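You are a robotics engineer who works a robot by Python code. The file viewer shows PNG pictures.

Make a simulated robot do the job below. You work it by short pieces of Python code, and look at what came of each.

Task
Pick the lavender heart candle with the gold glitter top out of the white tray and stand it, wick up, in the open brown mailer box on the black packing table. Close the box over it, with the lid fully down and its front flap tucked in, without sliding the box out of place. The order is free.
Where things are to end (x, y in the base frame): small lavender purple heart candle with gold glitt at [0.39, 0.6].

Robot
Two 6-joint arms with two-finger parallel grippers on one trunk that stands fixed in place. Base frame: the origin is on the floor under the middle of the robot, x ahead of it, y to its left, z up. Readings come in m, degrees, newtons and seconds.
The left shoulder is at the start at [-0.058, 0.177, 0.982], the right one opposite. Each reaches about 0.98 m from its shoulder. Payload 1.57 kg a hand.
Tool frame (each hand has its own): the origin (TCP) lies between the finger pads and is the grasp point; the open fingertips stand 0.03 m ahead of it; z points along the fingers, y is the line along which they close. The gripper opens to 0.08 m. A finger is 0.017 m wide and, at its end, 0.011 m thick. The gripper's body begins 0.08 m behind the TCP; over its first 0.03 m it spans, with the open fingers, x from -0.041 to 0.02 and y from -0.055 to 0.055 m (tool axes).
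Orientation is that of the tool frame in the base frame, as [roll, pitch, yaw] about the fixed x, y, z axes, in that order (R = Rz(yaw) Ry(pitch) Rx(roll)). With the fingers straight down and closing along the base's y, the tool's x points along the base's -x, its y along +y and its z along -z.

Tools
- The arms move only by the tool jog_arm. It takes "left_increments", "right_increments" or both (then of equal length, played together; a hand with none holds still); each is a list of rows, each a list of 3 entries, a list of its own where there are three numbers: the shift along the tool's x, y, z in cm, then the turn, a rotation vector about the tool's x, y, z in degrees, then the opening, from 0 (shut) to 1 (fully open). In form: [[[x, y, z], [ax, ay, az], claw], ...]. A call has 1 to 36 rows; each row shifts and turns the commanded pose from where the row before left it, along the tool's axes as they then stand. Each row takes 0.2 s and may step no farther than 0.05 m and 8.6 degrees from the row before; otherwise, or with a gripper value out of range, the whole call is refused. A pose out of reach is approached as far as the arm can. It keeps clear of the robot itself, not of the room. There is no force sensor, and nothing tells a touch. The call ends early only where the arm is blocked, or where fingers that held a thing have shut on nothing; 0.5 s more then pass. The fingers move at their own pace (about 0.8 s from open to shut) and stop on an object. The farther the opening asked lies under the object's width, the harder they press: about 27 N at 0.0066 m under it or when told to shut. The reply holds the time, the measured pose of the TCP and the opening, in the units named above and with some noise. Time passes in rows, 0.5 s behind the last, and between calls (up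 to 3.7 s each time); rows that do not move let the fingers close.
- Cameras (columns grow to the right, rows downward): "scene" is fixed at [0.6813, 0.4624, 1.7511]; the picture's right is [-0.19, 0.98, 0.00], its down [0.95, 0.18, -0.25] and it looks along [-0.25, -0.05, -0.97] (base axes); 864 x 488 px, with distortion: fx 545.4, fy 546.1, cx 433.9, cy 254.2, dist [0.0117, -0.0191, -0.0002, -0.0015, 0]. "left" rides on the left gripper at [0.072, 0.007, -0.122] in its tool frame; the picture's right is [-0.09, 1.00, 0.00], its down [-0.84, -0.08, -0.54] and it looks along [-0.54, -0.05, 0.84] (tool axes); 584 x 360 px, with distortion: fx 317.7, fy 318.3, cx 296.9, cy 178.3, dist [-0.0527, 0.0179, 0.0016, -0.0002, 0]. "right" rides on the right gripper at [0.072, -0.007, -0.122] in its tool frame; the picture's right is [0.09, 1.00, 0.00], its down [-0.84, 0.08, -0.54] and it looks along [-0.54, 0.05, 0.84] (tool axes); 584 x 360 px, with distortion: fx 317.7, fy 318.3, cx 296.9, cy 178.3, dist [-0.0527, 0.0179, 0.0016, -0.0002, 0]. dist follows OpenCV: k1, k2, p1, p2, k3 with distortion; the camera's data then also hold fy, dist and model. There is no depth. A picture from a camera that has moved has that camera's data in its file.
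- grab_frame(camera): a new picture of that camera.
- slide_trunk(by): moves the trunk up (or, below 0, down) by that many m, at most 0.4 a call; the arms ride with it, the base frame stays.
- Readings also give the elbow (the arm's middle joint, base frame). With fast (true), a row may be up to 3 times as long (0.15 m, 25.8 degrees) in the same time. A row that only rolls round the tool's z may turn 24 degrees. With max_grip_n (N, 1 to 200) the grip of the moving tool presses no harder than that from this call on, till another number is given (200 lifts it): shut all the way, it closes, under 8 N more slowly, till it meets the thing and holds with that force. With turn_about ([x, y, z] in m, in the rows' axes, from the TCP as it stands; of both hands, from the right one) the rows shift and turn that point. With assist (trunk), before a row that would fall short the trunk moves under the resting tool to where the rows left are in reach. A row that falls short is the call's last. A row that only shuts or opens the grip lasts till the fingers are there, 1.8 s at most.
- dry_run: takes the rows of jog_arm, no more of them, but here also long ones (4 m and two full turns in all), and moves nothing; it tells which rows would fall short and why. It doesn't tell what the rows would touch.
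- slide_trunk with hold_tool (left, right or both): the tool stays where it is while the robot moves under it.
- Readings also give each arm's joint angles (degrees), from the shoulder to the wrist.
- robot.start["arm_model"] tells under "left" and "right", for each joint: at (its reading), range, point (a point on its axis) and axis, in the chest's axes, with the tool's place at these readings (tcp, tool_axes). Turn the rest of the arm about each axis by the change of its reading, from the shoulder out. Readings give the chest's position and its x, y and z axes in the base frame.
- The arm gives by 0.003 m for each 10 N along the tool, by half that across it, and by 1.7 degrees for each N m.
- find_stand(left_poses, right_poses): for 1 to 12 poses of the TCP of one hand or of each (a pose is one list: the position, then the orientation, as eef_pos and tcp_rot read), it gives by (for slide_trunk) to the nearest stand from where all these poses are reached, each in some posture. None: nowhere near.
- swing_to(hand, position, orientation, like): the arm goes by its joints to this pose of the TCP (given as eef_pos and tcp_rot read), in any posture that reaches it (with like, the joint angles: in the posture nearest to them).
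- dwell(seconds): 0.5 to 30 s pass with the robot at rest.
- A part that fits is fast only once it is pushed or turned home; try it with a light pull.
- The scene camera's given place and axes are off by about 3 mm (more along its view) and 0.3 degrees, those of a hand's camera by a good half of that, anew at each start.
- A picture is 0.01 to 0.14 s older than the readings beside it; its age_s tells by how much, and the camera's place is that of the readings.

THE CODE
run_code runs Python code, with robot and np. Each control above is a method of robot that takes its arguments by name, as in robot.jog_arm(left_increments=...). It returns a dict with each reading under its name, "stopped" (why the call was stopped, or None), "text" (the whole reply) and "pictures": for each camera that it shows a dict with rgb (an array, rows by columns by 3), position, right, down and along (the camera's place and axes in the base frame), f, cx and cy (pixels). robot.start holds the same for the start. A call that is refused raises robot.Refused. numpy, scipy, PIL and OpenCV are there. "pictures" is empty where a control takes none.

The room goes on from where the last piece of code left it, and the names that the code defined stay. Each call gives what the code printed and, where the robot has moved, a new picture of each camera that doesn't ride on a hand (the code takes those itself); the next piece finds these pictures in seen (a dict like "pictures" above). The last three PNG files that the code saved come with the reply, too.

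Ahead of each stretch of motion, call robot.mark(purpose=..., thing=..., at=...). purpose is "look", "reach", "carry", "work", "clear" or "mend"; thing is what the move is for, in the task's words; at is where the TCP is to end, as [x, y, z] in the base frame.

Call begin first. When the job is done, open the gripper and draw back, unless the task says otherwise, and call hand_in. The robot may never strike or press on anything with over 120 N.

Request:
begin()

```text
The code runs in /workdir/runs/start0.
t: 0.0
left_eef_pos: [0.2842, 0.3343, 1.1059]
left_tcp_rot: [-180.0, 0.0, -180.0]
left_gripper_width: 0.08
left_joint angles: [28.7, -14.1, 0.0, 79.5, 4.2, 82.5, -29.0]
left_elbow: [-0.0834, 0.1371, 1.3209]
right_eef_pos: [0.4057, 0.0769, 1.1347]
right_tcp_rot: [-179.9, 0.0, -179.9]
right_gripper_width: 0.0799
right_joint angles: [-32.1, 12.9, 0.0, 70.8, -4.6, 82.7, 32.4]
right_elbow: [0.0591, -0.1349, 1.3031]
trunk travel left (down, up): [-0.266, 0.062]
chest position: [-0.0875, 0.0002, 0.9871]
chest axes: [[0.9887, 0.0004, -0.1497], [-0.0004, 1.0, 0.0], [0.1497, 0.0001, 0.9887]]
at 0 s; pictures: scene
```

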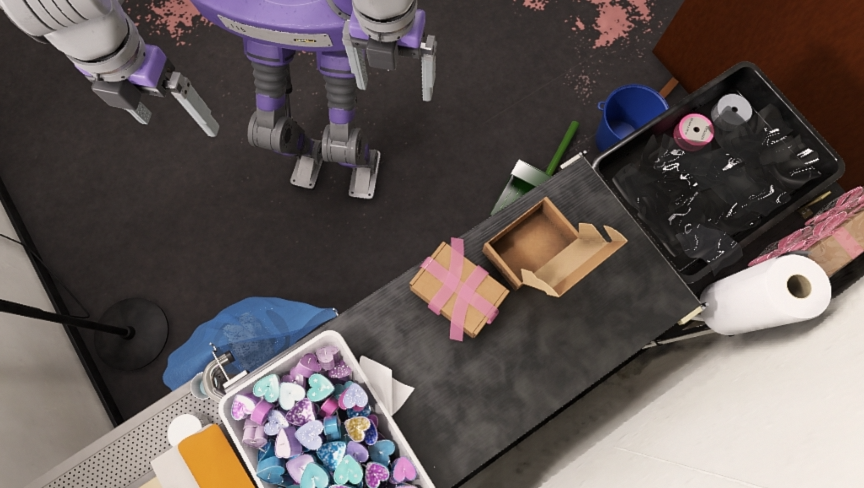

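```python
from PIL import Image
import cv2
s=robot.start
print(s.keys())
for k,v in s.items():
    if k not in('pictures',): print(k,v)
p=s['pictures']['scene']
print({k:v for k,v in p.items() if k!='rgb'})
def crop(rgb,box,sc,name):
    im=Image.fromarray(rgb).crop(box); im=im.resize((im.width*sc,im.height*sc),Image.LANCZOS); im.save(name)
crop(p['rgb'],(210,320,450,488),5,'a.png')
crop(p['rgb'],(460,170,660,320),6,'b.png')
```

```text
dict_keys(['stopped', 'text', 't', 'left_eef_pos', 'left_tcp_rot', 'left_gripper_width', 'left_joint angles', 'left_elbow', 'right_eef_pos', 'right_tcp_rot', 'right_gripper_width', 'right_joint angles', 'right_elbow', 'trunk travel left (down, up)', 'chest position', 'chest axes', 'pictures', 'arm_model'])
stopped None
text t: 0.0
left_eef_pos: [0.2842, 0.3343, 1.1059]
left_tcp_rot: [-180.0, 0.0, -180.0]
left_gripper_width: 0.08
left_joint angles: [28.7, -14.1, 0.0, 79.5, 4.2, 82.5, -29.0]
left_elbow: [-0.0834, 0.1371, 1.3209]
right_eef_pos: [0.4057, 0.0769, 1.1347]
right_tcp_rot: [-179.9, 0.0, -179.9]
right_gripper_width: 0.0799
right_joint angles: [-32.1, 12.9, 0.0, 70.8, -4.6, 82.7, 32.4]
right_elbow: [0.0591, -0.1349, 1.3031]
trunk travel left (down, up): [-0.266, 0.062]
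chest position: [-0.0875, 0.0002, 0.9871]
chest axes: [[0.9887, 0.0004, -0.1497], [-0.0004, 1.0, 0.0], [0.1497, 0.0001, 0.9887]]
t 0.0
left_eef_pos [0.2842, 0.3343, 1.1059]
left_tcp_rot [-180.0, 0.0, -180.0]
left_gripper_width 0.08
left_joint angles [28.7, -14.1, 0.0, 79.5, 4.2, 82.5, -29.0]
left_elbow [-0.0834, 0.1371, 1.3209]
right_eef_pos [0.4057, 0.0769, 1.1347]
right_tcp_rot [-179.9, 0.0, -179.9]
right_gripper_width 0.0799
right_joint angles [-32.1, 12.9, 0.0, 70.8, -4.6, 82.7, 32.4]
right_elbow [0.0591, -0.1349, 1.3031]
trunk travel left (down, up) [-0.266, 0.062]
chest position [-0.0875, 0.0002, 0.9871]
chest axes [[0.9887, 0.0004, -0.1497], [-0.0004, 1.0, 0.0], [0.1497, 0.0001, 0.9887]]
arm_model {'left': {'at': [28.7, -14.09, 0.0, 79.54, 4.15, 82.45, -28.95], 'range': [[-129.0, 129.0], [-52.0, 84.0], [0.0, 0.0], [28.0, 167.0], [-164.0, 164.0], [-115.0, 115.0], [-172.0, 172.0]], 'point': [[0.03, 0.1766, -0.1619], [0.03, 0.1766, 0.0], [0.008, 0.1645, 0.0999], [-0.0433, 0.1364, 0.3329], [0.23, 0.286, 0.3904], [0.3177, 0.3341, 0.3904], [0.3274, 0.3341, 0.3261]], 'axis': [[0.0, 0.0, 1.0], [0.0, 0.0, 0.0], [0.0, 0.0, 0.0], [0.0, 0.0, 0.0], [-0.8772, -0.4802, 0.0], [-0.479, 0.8748, -0.0724], [-0.1497, -0.0001, 0.9887]], 'slides': [False, False, False, False, False, False, False], 'tcp': [0.3506, 0.3341, 0.1729], 'tool_axes': [[-0.9887, -0.0003, -0.1497], [-0.0003, 1.0, 0.0], [0.1497, 0.0001, -0.9887]]}, 'right': {'at': [-32.09, 12.93, 0.0, 70.79, -4.61, 82.69, 32.37], 'range': [[-129.0, 129.0], [-52.0, 84.0], [0.0, 0.0], [28.0, 167.0], [-164.0, 164.0], [-115.0, 115.0], [-172.0, 172.0]], 'point': [[0.03, -0.1766, -0.1619], [0.03, -0.1766, 0.0], [0.0495, -0.1643, 0.1004], [0.095, -0.1358, 0.3345], [0.3485, 0.0232, 0.4387], [0.4332, 0.0763, 0.4387], [0.443, 0.0763, 0.3745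]], 'axis': [[0.0, 0.0, -1.0], [0.0, 0.0, 0.0], [0.0, 0.0, 0.0], [0.0, 0.0, 0.0], [0.8472, 0.5313, 0.0], [-0.5296, 0.8445, -0.0803], [0.1501, 0.0001, -0.9887]], 'slides': [False, False, False, False, False, False, False], 'tcp': [0.4662, 0.0763, 0.2212], 'tool_axes': [[-0.9887, -0.0003, -0.1501], [-0.0003, 1.0, 0.0], [0.1501, 0.0001, -0.9887]]}}
{'position': array([0.6813, 0.4624, 1.7511]), 'right': array([-0.1911,  0.9816,  0.    ]), 'down': array([ 0.9497,  0.1849, -0.2526]), 'along': array([-0.248 , -0.0483, -0.9676]), 'f': 545.4, 'cx': 433.9, 'cy': 254.2, 'fy': 546.1, 'dist': array([ 0.0117, -0.0191, -0.0002, -0.0015,  0.    ]), 'model': 'radial', 'age_s': 0.1}
at 0 s; pictures: a.png, b.png
```

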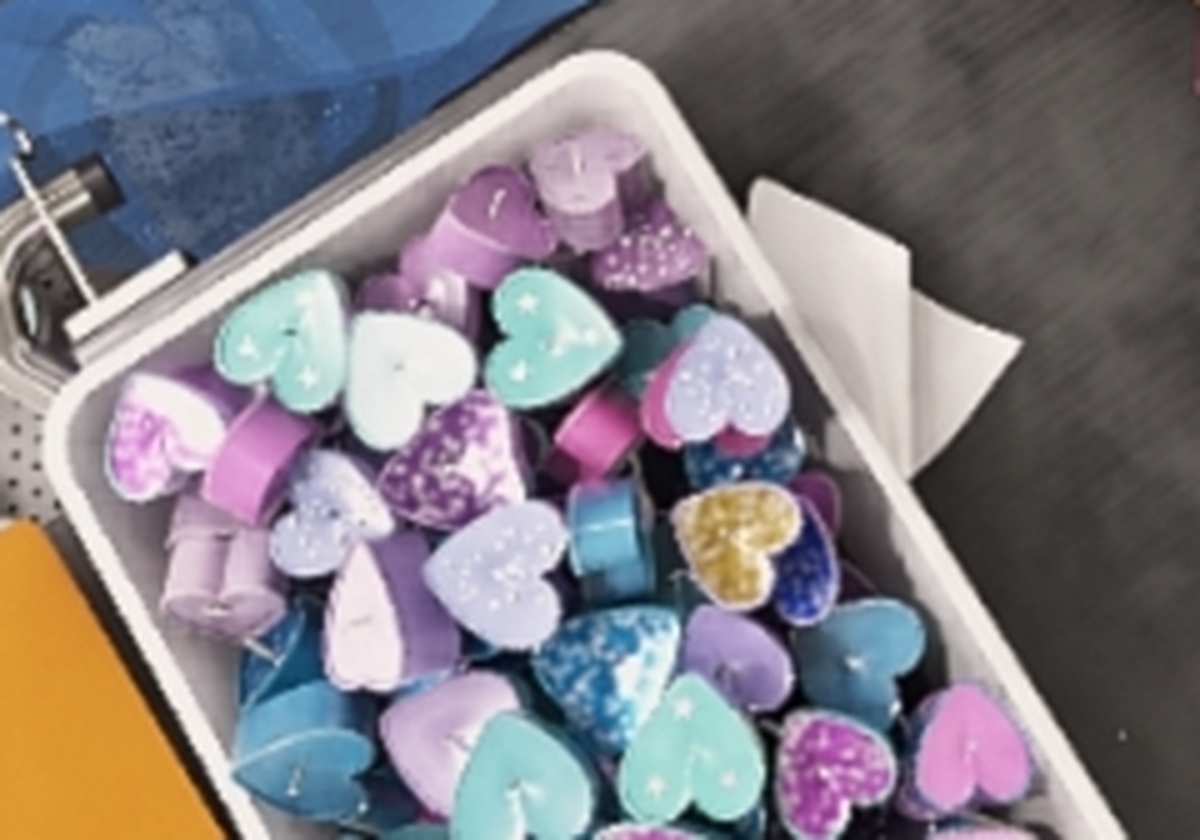

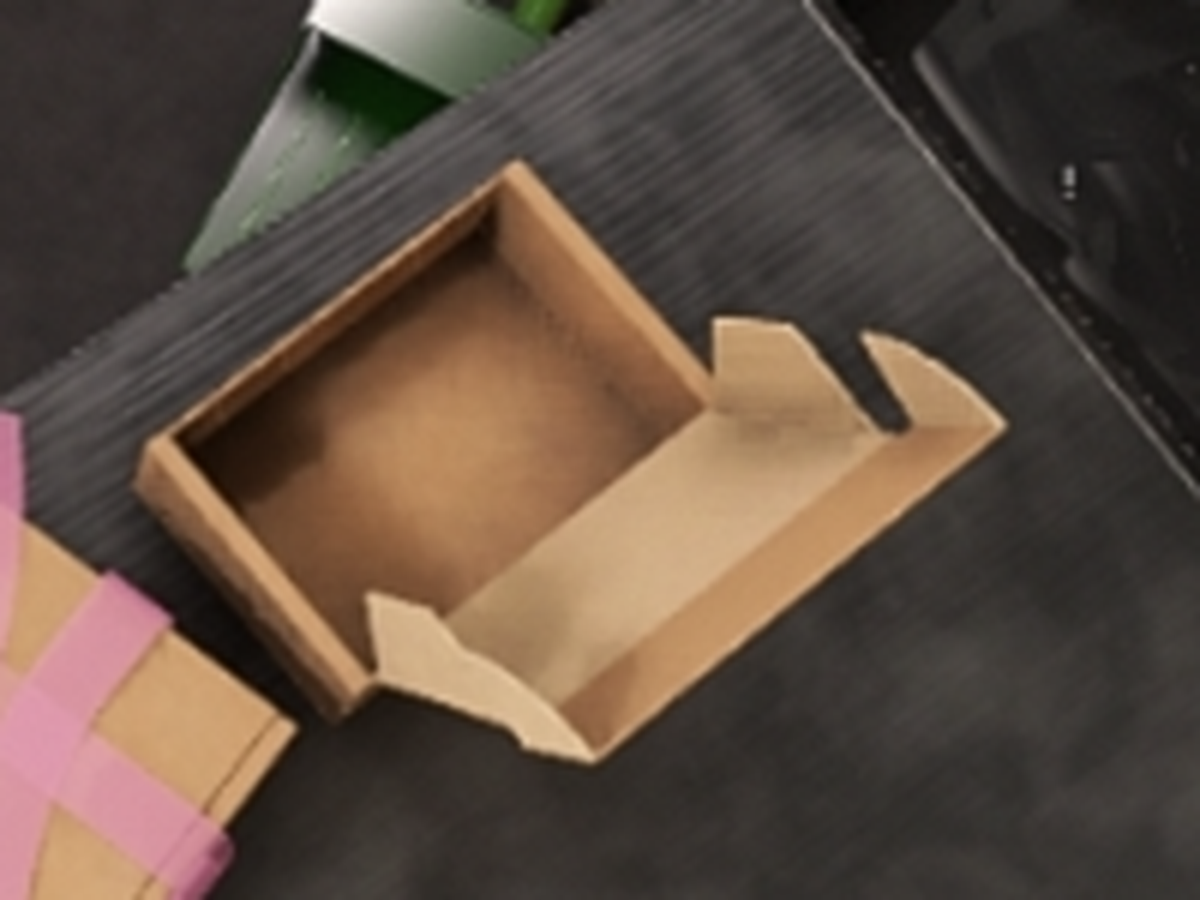

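```python
fr={}
for c in ['left','right']:
    r=robot.grab_frame(camera=c)
    q=r['pictures'][c]; fr[c+'0']=q
    print({k:v for k,v in q.items() if k!='rgb'})
    crop(q['rgb'],(0,0,584,360),2,c+'.png')
fr['s0']=p
```

```text
{'position': array([0.2121, 0.3404, 1.2269]), 'right': array([ 9.080e-02,  9.959e-01, -7.000e-04]), 'down': array([ 0.8378, -0.0759,  0.5407]), 'along': array([ 0.5384, -0.0497, -0.8412]), 'f': 317.7, 'cx': 296.9, 'cy': 178.3, 'fy': 318.3, 'dist': array([-0.0527,  0.0179,  0.0016, -0.0002,  0.    ]), 'model': 'radial', 'age_s': 0.084}
{'position': array([0.3352, 0.0701, 1.2569]), 'right': array([-0.0924,  0.9957,  0.0012]), 'down': array([0.8366, 0.077 , 0.5423]), 'along': array([ 0.5399,  0.0511, -0.8401]), 'f': 317.7, 'cx': 296.9, 'cy': 178.3, 'fy': 318.3, 'dist': array([-0.0527,  0.0179,  0.0016, -0.0002,  0.    ]), 'model': 'radial', 'age_s': 0.091}
at 0 s; pictures: left.png, right.png
```

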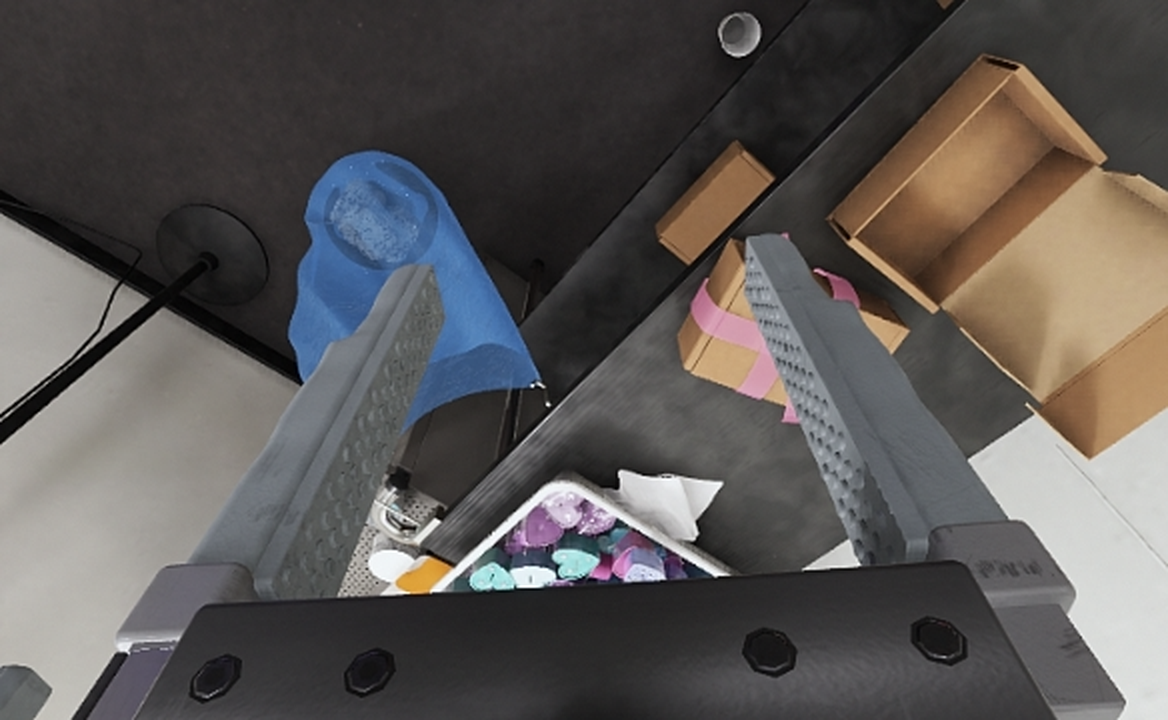

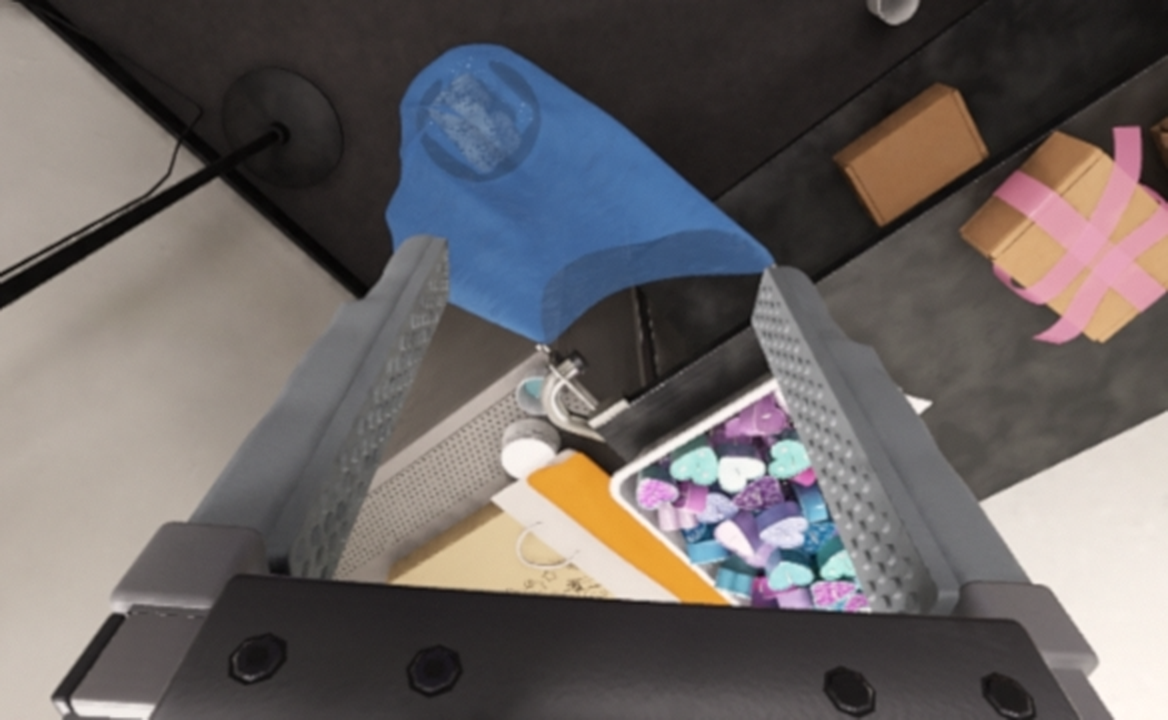

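```python
from PIL import ImageDraw
from scipy.spatial.transform import Rotation as Rot
def K(q): return np.array([[q['f'],0,q['cx']],[0,q['fy'],q['cy']],[0,0,1.]])
def Rc(q):
    M=np.array([q['right'],q['down'],q['along']]).T
    u,_,vt=np.linalg.svd(M); return u@vt
def ray(q,uv):
    n=cv2.undistortPoints(np.array([[uv]],float),K(q),np.array(q['dist'],float))[0,0]
    d=Rc(q)@np.array([n[0],n[1],1.]); return np.array(q['position']),d/np.linalg.norm(d)
def proj(q,P):
    P=np.atleast_2d(np.array(P,float)); X=(P-np.array(q['position']))@Rc(q)
    return cv2.projectPoints(X,np.zeros(3),np.zeros(3),K(q),np.array(q['dist'],float))[0][:,0]
def onz(q,uv,z):
    o,d=ray(q,uv); return o+d*(z-o[2])/d[2]
def tri(*obs):
    A=np.zeros((3,3));b=np.zeros(3)
    for q,uv in obs:
        o,d=ray(q,uv);M=np.eye(3)-np.outer(d,d);A+=M;b+=M@o
    P=np.linalg.solve(A,b)
    return P,[np.round(proj(q,P)[0]-uv,1) for q,uv in obs]
def gcrop(q,box,sc,name,step=10,pts=None,lines=None,gamma=1):
    rgb=q['rgb']
    if gamma!=1: rgb=(255*(rgb/255.)**gamma).astype(np.uint8)
    im=Image.fromarray(rgb).crop(box); im=im.resize((im.width*sc,im.height*sc),Image.BICUBIC)
    d=ImageDraw.Draw(im)
    T=lambda u,v:((u-box[0]+.5)*sc,(v-box[1]+.5)*sc)
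    for u in range(-(-box[0]//step)*step,box[2],step):
        x=T(u,0)[0]; d.line([x,0,x,8],fill='yellow'); d.text((x+2,8),str(u),fill='yellow')
        for v in range(-(-box[1]//step)*step,box[3],step):
            y=T(u,v)[1]; d.ellipse([x-1,y-1,x+1,y+1],fill='cyan')
    for v in range(-(-box[1]//step)*step,box[3],step):
        y=T(0,v)[1]; d.line([0,y,8,y],fill='yellow'); d.text((10,y-5),str(v),fill='yellow')
    if pts is not None:
        for uv in proj(q,pts):
            x,y=T(*uv); d.ellipse([x-4,y-4,x+4,y+4],outline='red')
    if lines is not None:
        for L in lines:
            d.line([T(*uv) for uv in proj(q,L)],fill='lime')
    im.save(name)
np.set_printoptions(precision=4,suppress=True)
gcrop(fr['s0'],(470,185,640,305),7,'a.png')
gcrop(fr['left0'],(400,15,584,240),5,'b.png')
```

```text
at 0 s; pictures: a.png, b.png
```

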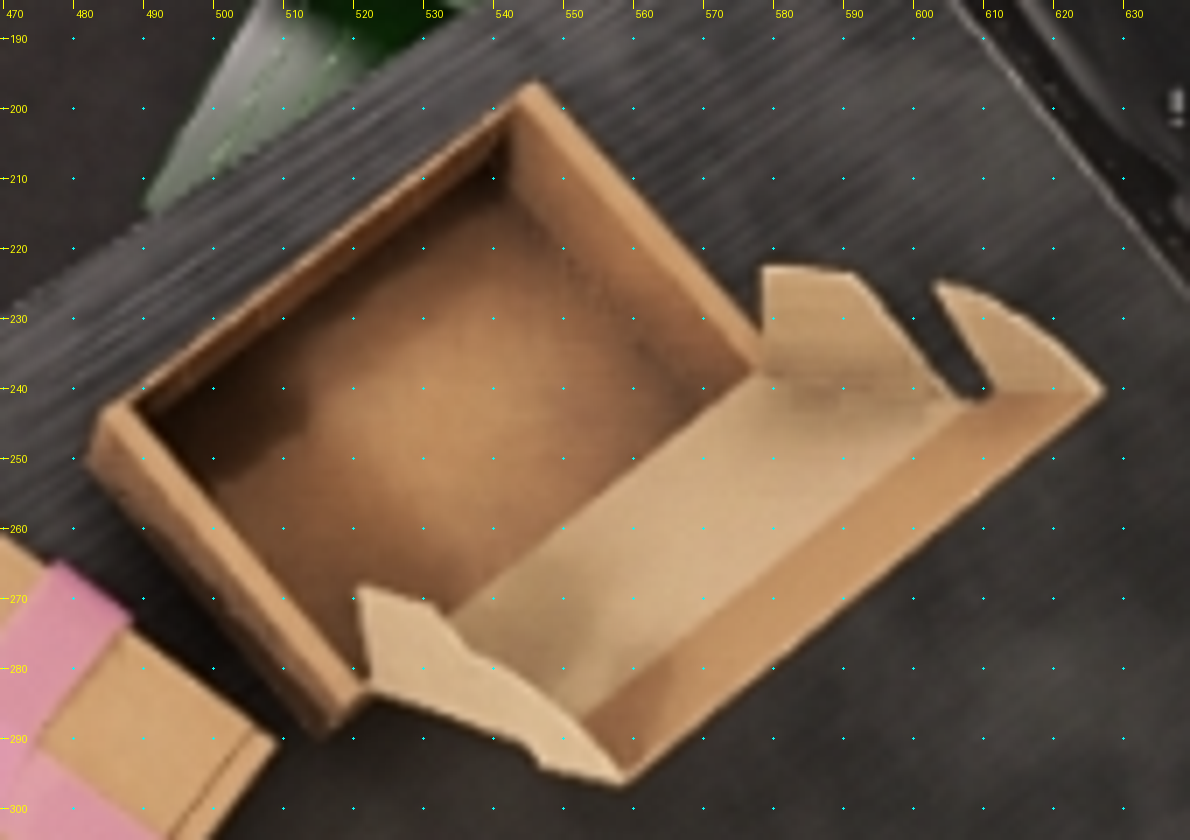

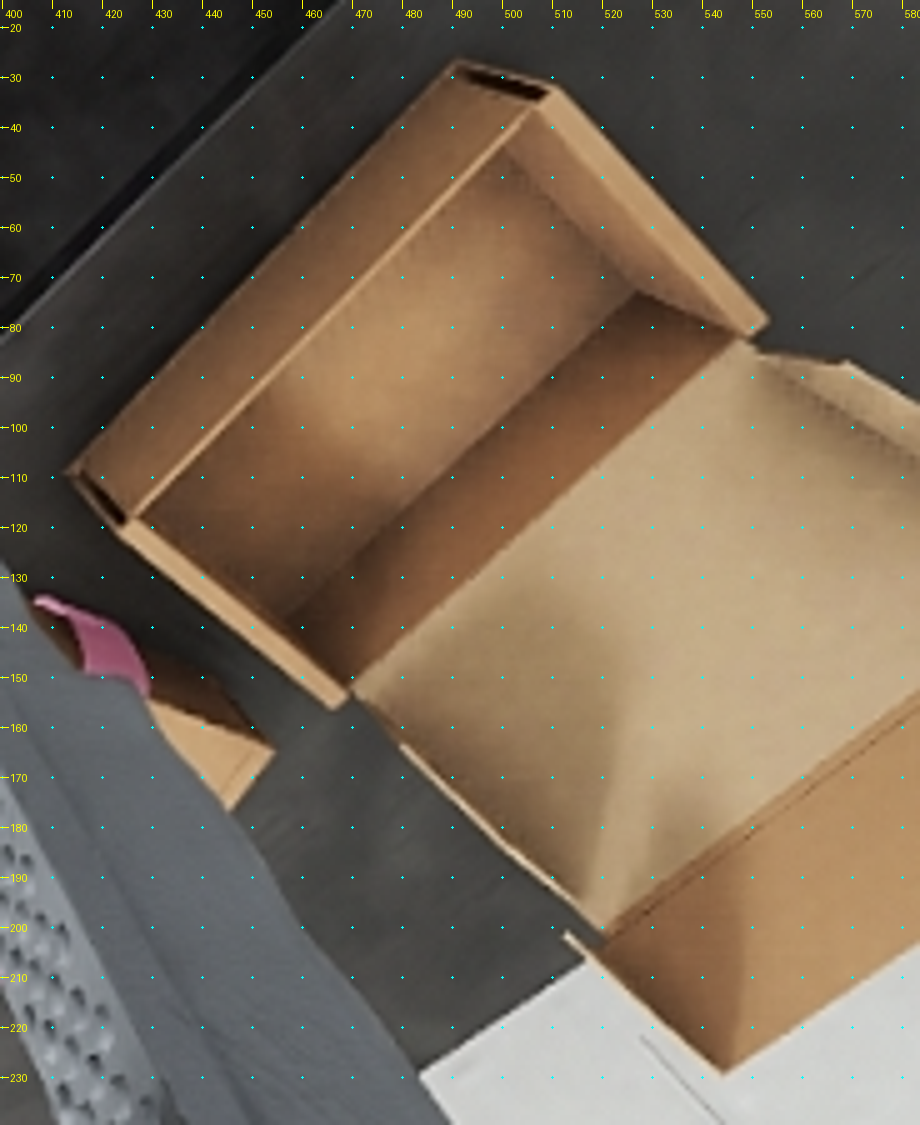

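```python
S=fr['s0'];L=fr['left0'];Rr=fr['right0']
pts={'A_top':((546,196),(510.5,31.5)),'B_top':((484.5,243),(422.5,121)),'B_bot':((481.5,250),(412.5,109)),
'C_top':((518.5,285.5),(466,156.5)),'hingeR':((522,283),(470,153)),'hingeL':((578,237.5),(547.5,82)),
'flapR':((559,297),(544.5,229.5)),'A_in':((543,200.5),(506.5,37)),'B_in':((488.5,242),(427,118))}
P={}
for k,(a,b) in pts.items():
    P[k],e=tri((S,a),(L,b)); print(k,P[k],e)
gcrop(fr['s0'],(215,325,440,488),5,'a.png')
gcrop(fr['left0'],(200,225,380,305),6,'b.png')
gcrop(fr['right0'],(295,180,450,315),6,'c.png')
```

```text
A_top [0.2901 0.598  0.8064] [array([ 0.7, -0.4]), array([-1.3,  0.7])]
B_top [0.4011 0.5014 0.8067] [array([ 0.4, -0.1]), array([-0.6,  0.2])]
B_bot [0.4012 0.5009 0.7593] [array([ 0.9, -0.2]), array([-1.1,  0.4])]
C_top [0.4656 0.5744 0.8064] [array([ 1.1, -0.4]), array([-1.3,  0.5])]
hingeR [0.46   0.5797 0.8063] [array([ 1. , -0.3]), array([-1.3,  0.5])]
hingeL [0.3581 0.6657 0.8063] [array([ 0.6, -0.3]), array([-1. ,  0.5])]
flapR [0.501  0.6219 0.9368] [array([ 1.1, -0.5]), array([-1.7,  0.4])]
A_in [0.2976 0.5953 0.8031] [array([ 1.3, -0.8]), array([-2.3,  1.4])]
B_in [0.3975 0.5081 0.8053] [array([ 0.3, -0.1]), array([-0.4,  0.2])]
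at 0 s; pictures: a.png, b.png, c.png
```

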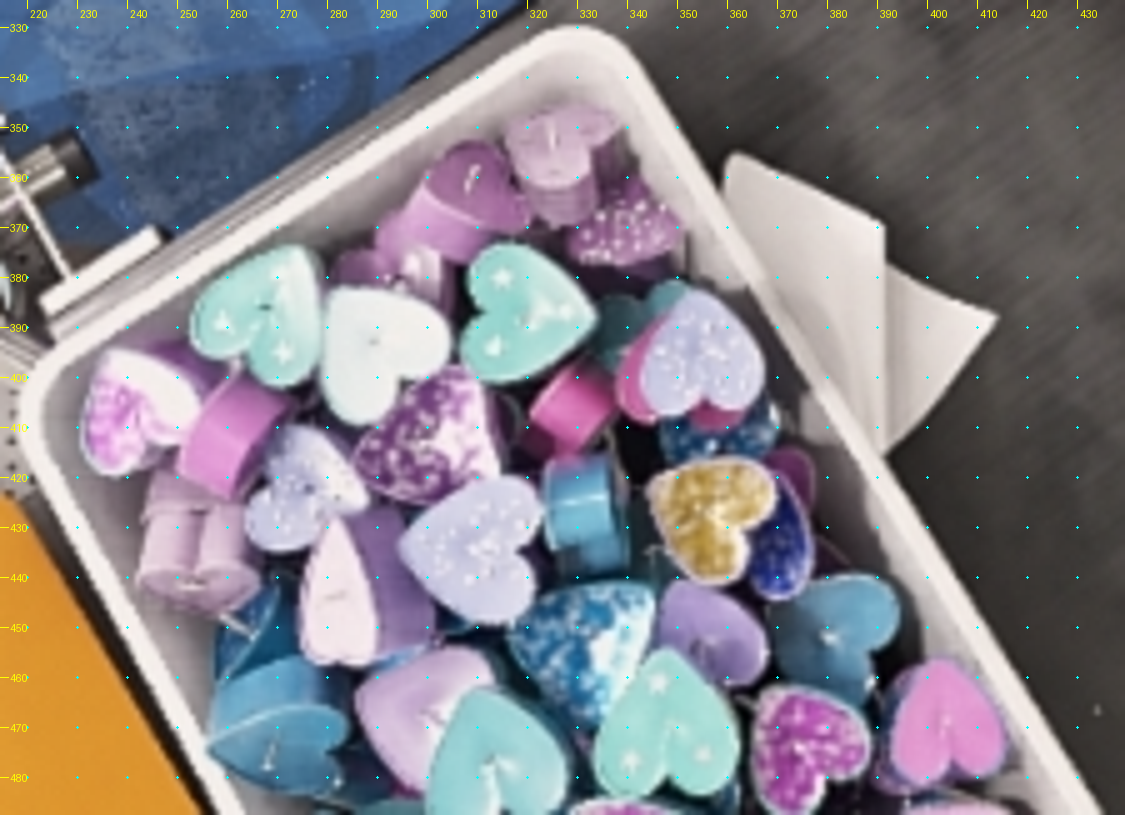

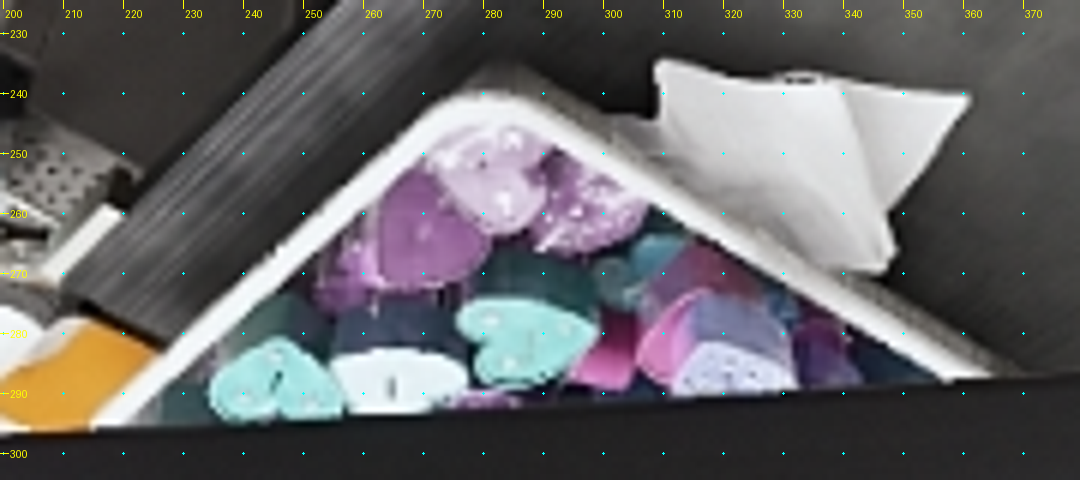

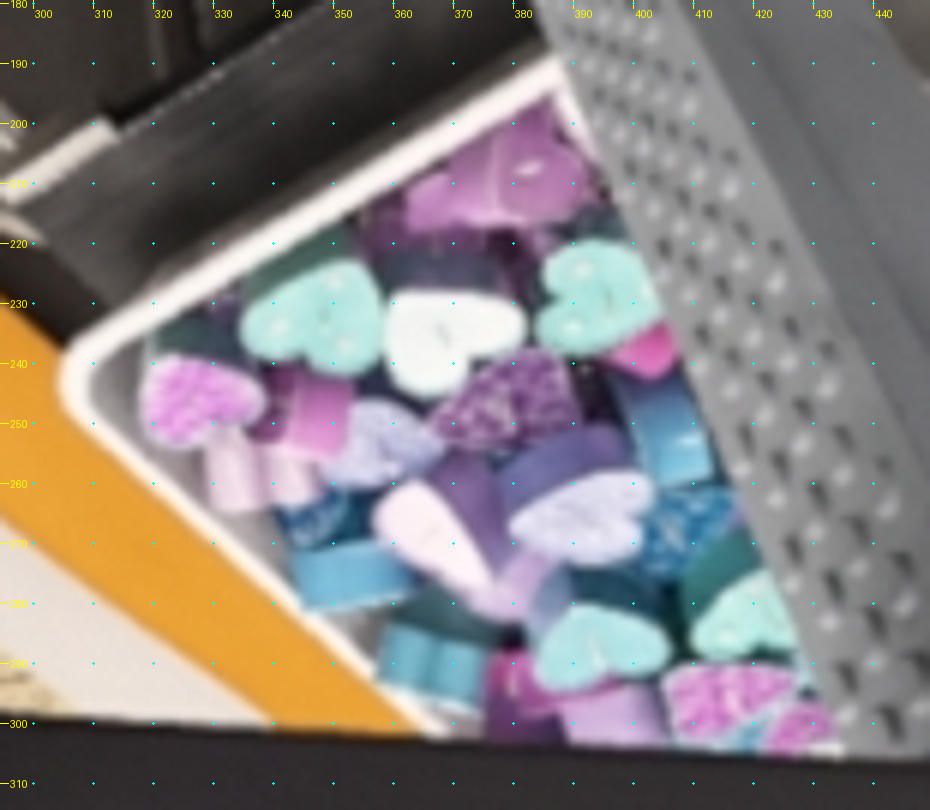

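```python
print(tri((S,(289.5,393)),(L,(264.5,288.5)),(Rr,(368.5,235))))
print(tri((S,(315,380)),(L,(281.5,278)),(Rr,(391.5,224.5))))
print(tri((S,(313,393.7)),(L,(284.5,284.5)),(Rr,(390,233))))
print(tri((S,(294.5,433.5)),(Rr,(379.5,267))))
print(tri((S,(313,477)),(Rr,(394,287.5))))
print(tri((S,(355,383)),(L,(320,281.5))))
print('rim',tri((S,(329,330)),(L,(280,239.5))), tri((S,(219,405)),(Rr,(304.5,243))))
for z in (.84,.86,.88):
    print(z,[onz(S,uv,z) for uv in [(357,427),(344.5,421),(369.5,422),(358,441.5),(364,431)]])
```

```text
(array([0.7181, 0.2324, 0.8289]), [array([ 2.1, -0.9]), array([0.8, 1.9]), array([-2.3, -1.1])])
(array([0.6901, 0.2683, 0.829 ]), [array([ 2.1, -0.9]), array([0.5, 1.9]), array([-2.2, -0.9])])
(array([0.7116, 0.2711, 0.8274]), [array([ 2.7, -1. ]), array([0.2, 2. ]), array([-2.4, -0.9])])
(array([0.7749, 0.2623, 0.8561]), [array([ 1.9, -0.9]), array([-1.4,  0.9])])
(array([0.8311, 0.3057, 0.8549]), [array([ 1.7, -0.8]), array([-1.2,  0.7])])
(array([0.6839, 0.3363, 0.8438]), [array([2. , 0.2]), array([-1.7,  0.4])])
rim (array([0.6064, 0.2691, 0.8098]), [array([2.8, 0.5]), array([-2.6,  0.7])]) (array([0.7594, 0.122 , 0.8218]), [array([ 1.7, -0.5]), array([-1.2,  0.7])])
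0.84 [array([0.75  , 0.3512, 0.84  ]), array([0.7449, 0.3295, 0.84  ]), array([0.7388, 0.369 , 0.84  ]), array([0.771 , 0.3577, 0.84  ]), array([0.7538, 0.3635, 0.84  ])]
0.86 [array([0.7485, 0.3536, 0.86  ]), array([0.7435, 0.3324, 0.86  ]), array([0.7376, 0.3711, 0.86  ]), array([0.7691, 0.36  , 0.86  ]), array([0.7522, 0.3656, 0.86  ])]
0.88 [array([0.747, 0.356, 0.88 ]), array([0.7421, 0.3353, 0.88  ]), array([0.7363, 0.3731, 0.88  ]), array([0.7671, 0.3623, 0.88  ]), array([0.7506, 0.3678, 0.88  ])]
at 0 s; pictures: none, as the robot has not moved
```

```python
def Rdown(yaw,tilt=0,tdir=None):
    # yaw: heading of tool -x; tilt: fingers lean toward heading tdir
    R=Rot.from_euler('z',yaw,degrees=True).as_matrix()@np.diag([-1.,1,-1])
    if tilt:
        t=np.radians(yaw if tdir is None else tdir)
        ax=np.array([np.sin(t),-np.cos(t),0])
        R=Rot.from_rotvec(ax*np.radians(tilt)).as_matrix()@R
    return R
def eul(R): return [float(x) for x in Rot.from_matrix(R).as_euler('xyz',degrees=True)]
def pose(p,R): return [float(x) for x in p]+eul(R)
print(Rdown(0,20))
for yaw in (70,-20):
  for tilt in (0,10,20,30):
    for z in (0.86,0.95):
        try:
            r=robot.find_stand(left_poses=[pose([0.749,0.353,z],Rdown(yaw,tilt,12))]); print(yaw,tilt,z,r['text'])
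        except Exception as e: print(e)
gcrop(fr['s0'],(325,400,395,470),12,'a.png')
```

```text
[[-0.9397  0.      0.342 ]
 [ 0.      1.      0.    ]
 [-0.342   0.     -0.9397]]
70 0 0.86 by: None
70 0 0.95 by: None
70 10 0.86 by: None
70 10 0.95 by: None
70 20 0.86 by: None
70 20 0.95 by: None
70 30 0.86 by: 0.0
70 30 0.95 by: None
-20 0 0.86 by: None
-20 0 0.95 by: None
-20 10 0.86 by: None
-20 10 0.95 by: None
-20 20 0.86 by: None
-20 20 0.95 by: None
-20 30 0.86 by: 0.0
-20 30 0.95 by: None
at 0 s; pictures: scene, a.png
```

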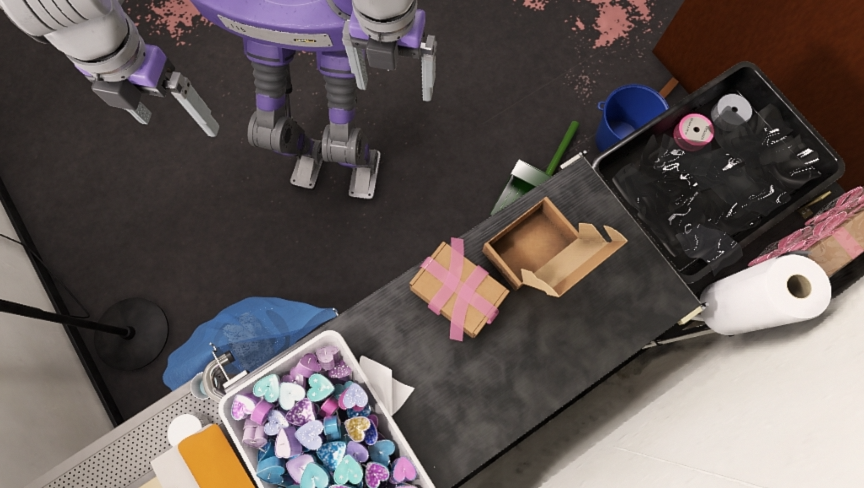

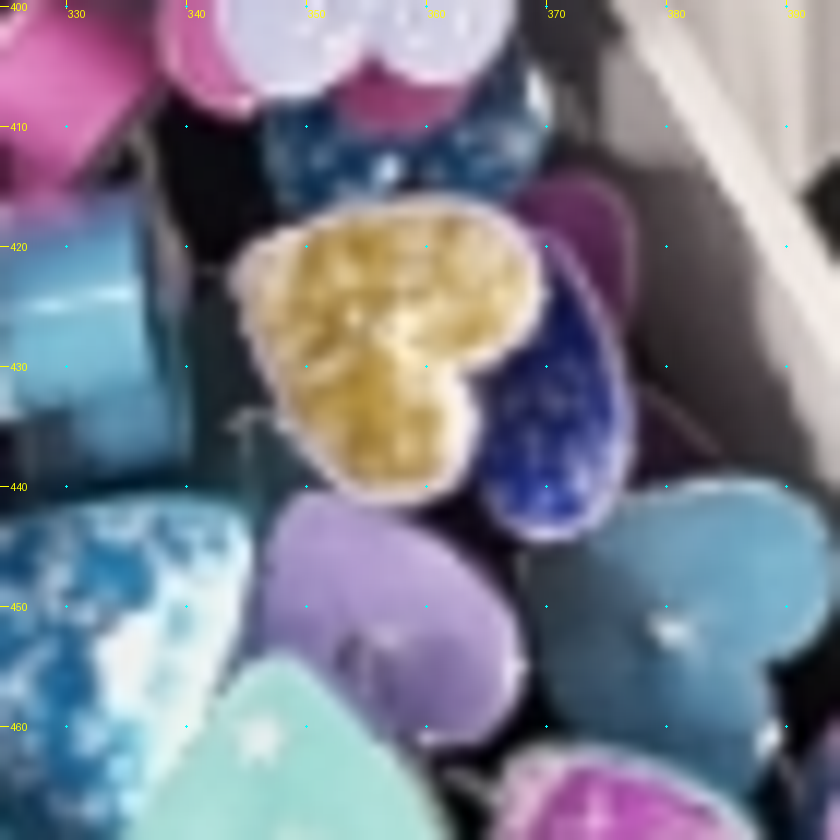

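```python
U=P['A_top']-P['B_top']+P['hingeL']-P['hingeR'];U[2]=0;U/=np.linalg.norm(U)
V=np.array([U[1],-U[0],0]);Z=np.array([0,0,1.])
H=(P['hingeL']+P['hingeR'])/2
print(U,V,H,np.degrees(np.arctan2(V[1],V[0])))
def tobox(p): return np.array([(p-H)@U,(p-H)@V,(p-H)@Z])
def frombox(u,v,z): return H+u*U+v*V+z*Z
def onplane(q,uv,p0,n):
    o,d=ray(q,uv); return o+d*((p0-o)@n)/(d@n)
for k in P: print(k,tobox(P[k]))
for nm,uv,u in [('flapL',(627.5,240.3),.070),('eartip',(603,225),.070),('earroot',(612,240),.070),('ear mid',(616,230),.07),('lidL',(607,242),.0665),('dust1',(578.3,222.5),.065),('dust2',(591.5,223.5),.065),('dust0',(578.5,237),.065),('dustR1',(520.5,268),-.065),('dustR2',(531.5,270.5),-.065),('earrootR',(546.5,294),-.07)]:
    b=tobox(onplane(S,uv,frombox(u,0,0),U)); th=np.radians(114)
    print(nm,b,'lid r,n',round(-b[1]*np.cos(th)+b[2]*np.sin(th),4),round(b[1]*np.sin(th)+b[2]*np.cos(th),4))
print('crease R',tobox(tri((S,(546.5,294)),(L,(518,204)))[0]))
print('table edge',tobox(onz(S,(470,229),.76)),tobox(onz(S,(540,185),.76)))
out=[(343.8,422),(346,419),(350,417.2),(355,416),(361,415.7),(366,417),(369.3,420.5),(369.8,425),(367.5,428.7),(363.5,430.6),(364.4,434),(363.8,438),(361,440.8),(357,441.7),(353,440.3),(349.5,436.8),(346.7,432),(344.6,427)]
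O=np.array([onz(S,uv,.85) for uv in out])
for yaw in range(-60,120,10):
    y=Rdown(yaw)[:,1]; w=O@y; print(yaw,round(w.max()-w.min(),4),end='; ')
print(O.mean(0))
```

```text
[-0.7592  0.6508  0.    ] [0.6508 0.7592 0.    ] [0.409  0.6227 0.8063] 49.39740348224384
A_top [ 0.0742 -0.0962  0.0001]
B_top [-0.0728 -0.0972  0.0004]
B_bot [-0.0733 -0.0975 -0.047 ]
C_top [-0.0743  0.0002  0.0001]
hingeR [-0.0667  0.0005 -0.    ]
hingeL [ 0.0667 -0.0005  0.    ]
flapR [-0.0703  0.0592  0.1305]
A_in [ 0.0668 -0.0933 -0.0032]
B_in [-0.0658 -0.0945 -0.001 ]
flapL [0.07   0.0582 0.1319] lid r,n 0.1442 -0.0005
eartip [0.07   0.0149 0.1035] lid r,n 0.1007 -0.0285
earroot [0.07   0.0422 0.0904] lid r,n 0.0997 0.0018
ear mid [0.07   0.0348 0.1265] lid r,n 0.1297 -0.0197
lidL [0.0665 0.0394 0.0784] lid r,n 0.0877 0.0041
dust1 [ 0.065  -0.0176  0.0476] lid r,n 0.0363 -0.0354
dust2 [0.065  0.0004 0.0856] lid r,n 0.0783 -0.0345
dust0 [ 0.065  -0.0006  0.0044] lid r,n 0.0038 -0.0023
dustR1 [-0.065  -0.0187  0.0446] lid r,n 0.0332 -0.0352
dustR2 [-0.065  -0.0011  0.0857] lid r,n 0.0779 -0.0359
earrootR [-0.07    0.0428  0.0806] lid r,n 0.091 0.0063
crease R [-0.0709  0.0434  0.0898]
table edge [-0.0658 -0.1435 -0.0463] [ 0.0974 -0.1281 -0.0463]
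-60 0.0395; -50 0.0406; -40 0.041; -30 0.0406; -20 0.0401; -10 0.04; 0 0.0413; 10 0.0412; 20 0.04; 30 0.0396; 40 0.0389; 50 0.0389; 60 0.0389; 70 0.0398; 80 0.0394; 90 0.0392; 100 0.039; 110 0.0387; [0.7505 0.3532 0.85  ]
at 0 s; pictures: none, as the robot has not moved
```

```python
from scipy.spatial.transform import RotationSpline, Slerp
from scipy.interpolate import CubicSpline, PchipInterpolator
def meas(r,h): return np.array(r[h+'_eef_pos']),Rot.from_euler('xyz',r[h+'_tcp_rot'],degrees=True).as_matrix()
cmd={h:[*meas(robot.start,h),1.0] for h in('left','right')}
def torows(h,seq,start=None):
    p0,R0,_=start or cmd[h]; rows=[]
    for p1,R1,g in seq:
        rows.append([[float(x) for x in R0.T@(p1-p0)*100],[float(x) for x in Rot.from_matrix(R0.T@R1).as_rotvec(degrees=True)],float(np.clip(g,0,1))]); p0,R0=p1,R1
    return rows
def dry(h,seq,start=None):
    return robot.dry_run(**{h+'_increments':torows(h,seq,start)})
C0=np.array([0.7505,0.3532,0.845])
for tilt in (20,24,27,30,35):
    R=Rdown(12,tilt,12); g=C0-0.025*R[:,2]
    r=dry('left',[(g-0.1*R[:,2],R,1),(g,R,1),(g+[0,0,.02],R,1)])
    print(tilt,r['text'])
```

```text
20 every row is in reach
24 every row is in reach
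27 every row is in reach
30 every row is in reach
35 every row is in reach
at 0 s; pictures: scene
```

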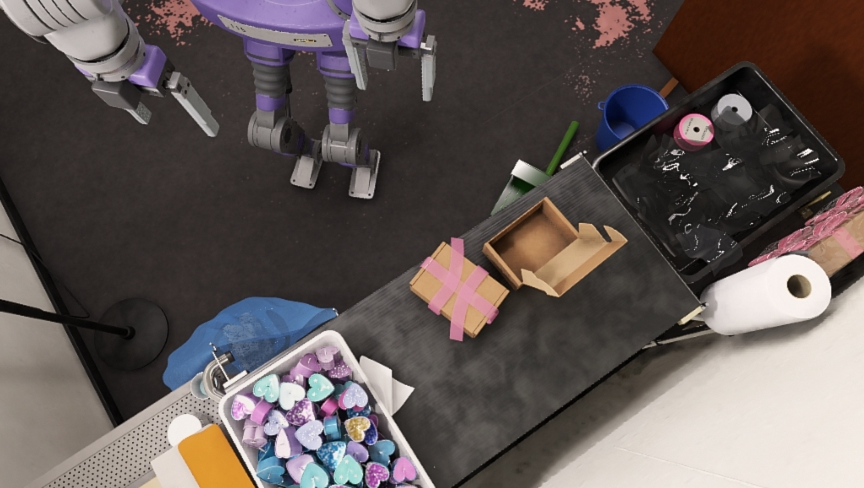

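```python
for yaw,tilt,td in [(12,10,12),(12,15,12),(12,18,12),(-12,22,-12),(-12,26,-12),(40,25,40),(45,30,45),(70,22,12)]:
    R=Rdown(yaw,tilt,td); g=C0-0.025*R[:,2]
    r=dry('left',[(g-0.1*R[:,2],R,1),(g,R,1),(g+[0,0,.02],R,1)])
    print(yaw,tilt,td,r['text'])
```

```text
12 10 12 left hand would fall short: row 1, 2, 3 (row 1: the arm is stretched; short by 0.06 m and 2.0 degrees; no clear posture reaches the last pose from here; it does with the tool turned by [6.0, -29.0, 0.0] degrees about the base axes; with assist the robot looks for a place from which the rows are in reach)
12 15 12 left hand would fall short: row 1, 2, 3 (row 1: the arm is stretched; short by 0.019 m and 1.0 degrees; the last pose is in reach with the trunk moved by 0.05 m; with assist the robot looks for a place from which the rows are in reach)
12 18 12 left hand would fall short: row 3 (row 3: the arm is stretched; short by 0.021 m and 0.0 degrees; the last pose is in reach with the trunk moved by 0.05 m; with assist the robot looks for a place from which the rows are in reach)
-12 22 -12 every row is in reach
-12 26 -12 every row is in reach
40 25 40 every row is in reach
45 30 45 every row is in reach
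70 22 12 every row is in reach
at 0 s; pictures: scene
```

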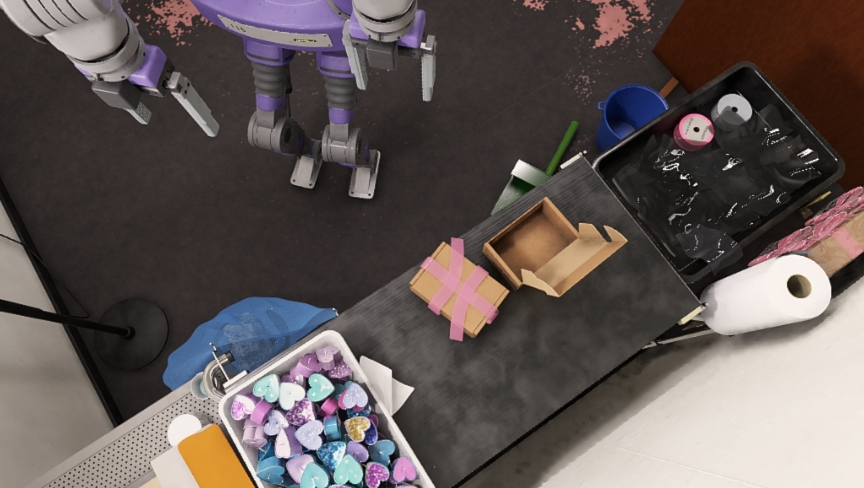

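```python
def path(h,wps,vmax=0.04,wmax=7.0,n=None,start=None,ramp=0.3):
    W=[tuple(start or cmd[h])]+[(np.array(a,float),b,c) for a,b,c in wps]
    d=[max(np.linalg.norm(b[0]-a[0])/vmax,np.degrees(Rot.from_matrix(a[1].T@b[1]).magnitude())/wmax,1e-3) for a,b in zip(W,W[1:])]
    s=np.r_[0,np.cumsum(d)]
    fp=PchipInterpolator(s,np.array([w[0] for w in W])); fR=Slerp(s,Rot.from_matrix([w[1] for w in W]))
    N=n or max(2,int(np.ceil(s[-1]/(1-ramp))))
    while True:
        tt=(np.arange(N)+.5)/N; vel=np.minimum(1,np.minimum(tt,1-tt)/ramp); ss=np.minimum(np.cumsum(vel)/vel.sum()*s[-1],s[-1])
        seq=[(fp(x),fR(x).as_matrix(),float(np.interp(x,s,[w[2] for w in W]))) for x in ss]
        rows=torows(h,seq,list(W[0]))
        if all(np.linalg.norm(r[0])<4.9 and np.linalg.norm(r[1])<8.4 for r in rows): return seq
        N+=1
last=robot.start
def go(left=None,right=None,**kw):
    global last
    a={}
    if left: a['left_increments']=torows('left',left)
    if right: a['right_increments']=torows('right',right)
    r=robot.jog_arm(**a,**kw); last=r
    print('t',r['t'],'stopped',r['stopped'])
    for h,q in(('left',left),('right',right)):
        if q:
            cmd[h]=list(q[-1]); pm,Rm=meas(r,h)
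            print(h,len(q),'rows; pos',pm,'err mm',(pm-cmd[h][0])*1e3,'rot err',Rot.from_matrix(Rm@cmd[h][1].T).as_rotvec(degrees=True),'w',r[h+'_gripper_width'],r[h+'_joint angles'])
    return r
def grab(c,name):
    q=robot.grab_frame(camera=c)['pictures'][c]; fr[name]=q; return q
R=Rdown(12,25,12); g=C0-0.025*R[:,2]; pre=g-0.075*R[:,2]
seq=path('left',[(pre-0.06*R[:,2]+[-0.03,0,0],R,1),(pre,R,1)])
print(len(seq),dry('left',seq)['text'])
robot.mark(purpose='reach',thing='lavender heart candle with the gold glitter top',at=[float(x) for x in g])
r=go(left=seq); print(r['text'],r['pictures'].keys())
q=grab('left','left1'); crop(q['rgb'],(0,0,584,360),2,'a.png')
```

```text
17 every row is in reach
t 3.9 stopped None
left 17 rows; pos [0.7108 0.3455 0.9333] err mm [ 1.6383  1.0867 -2.3308] rot err [-0.0418  0.1956  0.1   ] w 0.08 [13.0, 46.3, 0.0, 87.4, 2.5, 56.8, -1.2]
t: 3.9
left_eef_pos: [0.7108, 0.3455, 0.9333]
left_tcp_rot: [-180.0, 24.8, -167.9]
left_gripper_width: 0.08
left_joint angles: [13.0, 46.3, 0.0, 87.4, 2.5, 56.8, -1.2]
left_elbow: [0.219, 0.2317, 1.1809]
right_eef_pos: [0.4056, 0.0768, 1.1348]
right_tcp_rot: [-179.9, 0.0, -179.9]
right_gripper_width: 0.0799
right_joint angles: [-32.1, 12.9, 0.0, 70.8, -4.6, 82.7, 32.4]
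right_elbow: [0.0591, -0.1349, 1.3031]
left joints allow a turn about the tool's z of: [170.0, -170.0]
trunk travel left (down, up): [-0.266, 0.062]
chest position: [-0.0876, 0.0001, 0.9871]
chest axes: [[0.9887, 0.0, -0.1496], [0.0, 1.0, 0.0001], [0.1496, -0.0001, 0.9887]] dict_keys([])
at 4 s; pictures: scene, a.png
```

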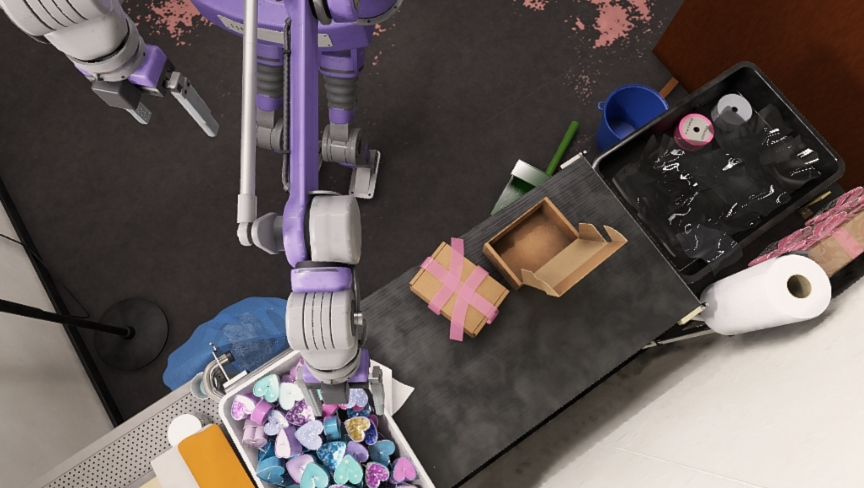

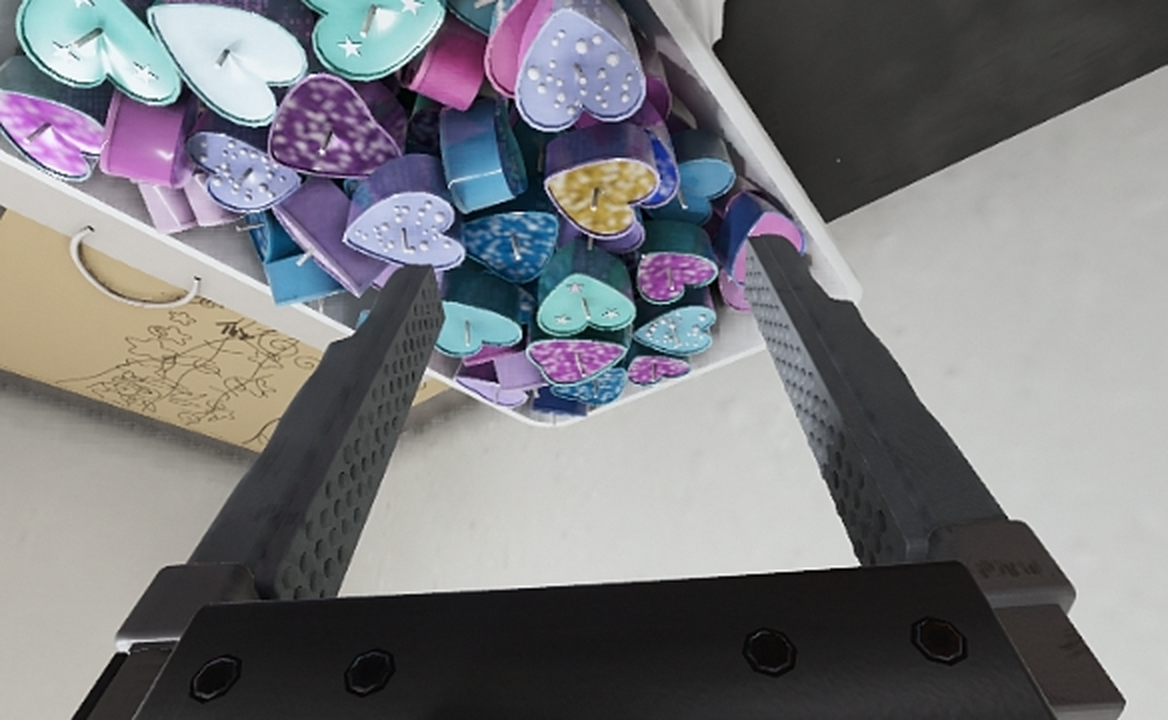

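```python
q=grab('left','left1b'); print(q['position'],fr['left1']['position'])
s1=grab('scene','s1')
gcrop(q,(215,30,385,160),7,'a.png',gamma=0.7)
pm,Rm=meas(last,'left')
tips=[pm+Rm@np.array([x,y,0.03]) for x in(-.0085,.0085) for y in(-.04,.04)]
gcrop(s1,(290,370,420,480),8,'b.png',pts=tips)
gcrop(q,(180,110,420,200),5,'c.png',pts=tips,gamma=.6)
```

```text
[0.5935 0.3273 1.0158] [0.5935 0.3273 1.0158]
at 4 s; pictures: a.png, b.png, c.png
```

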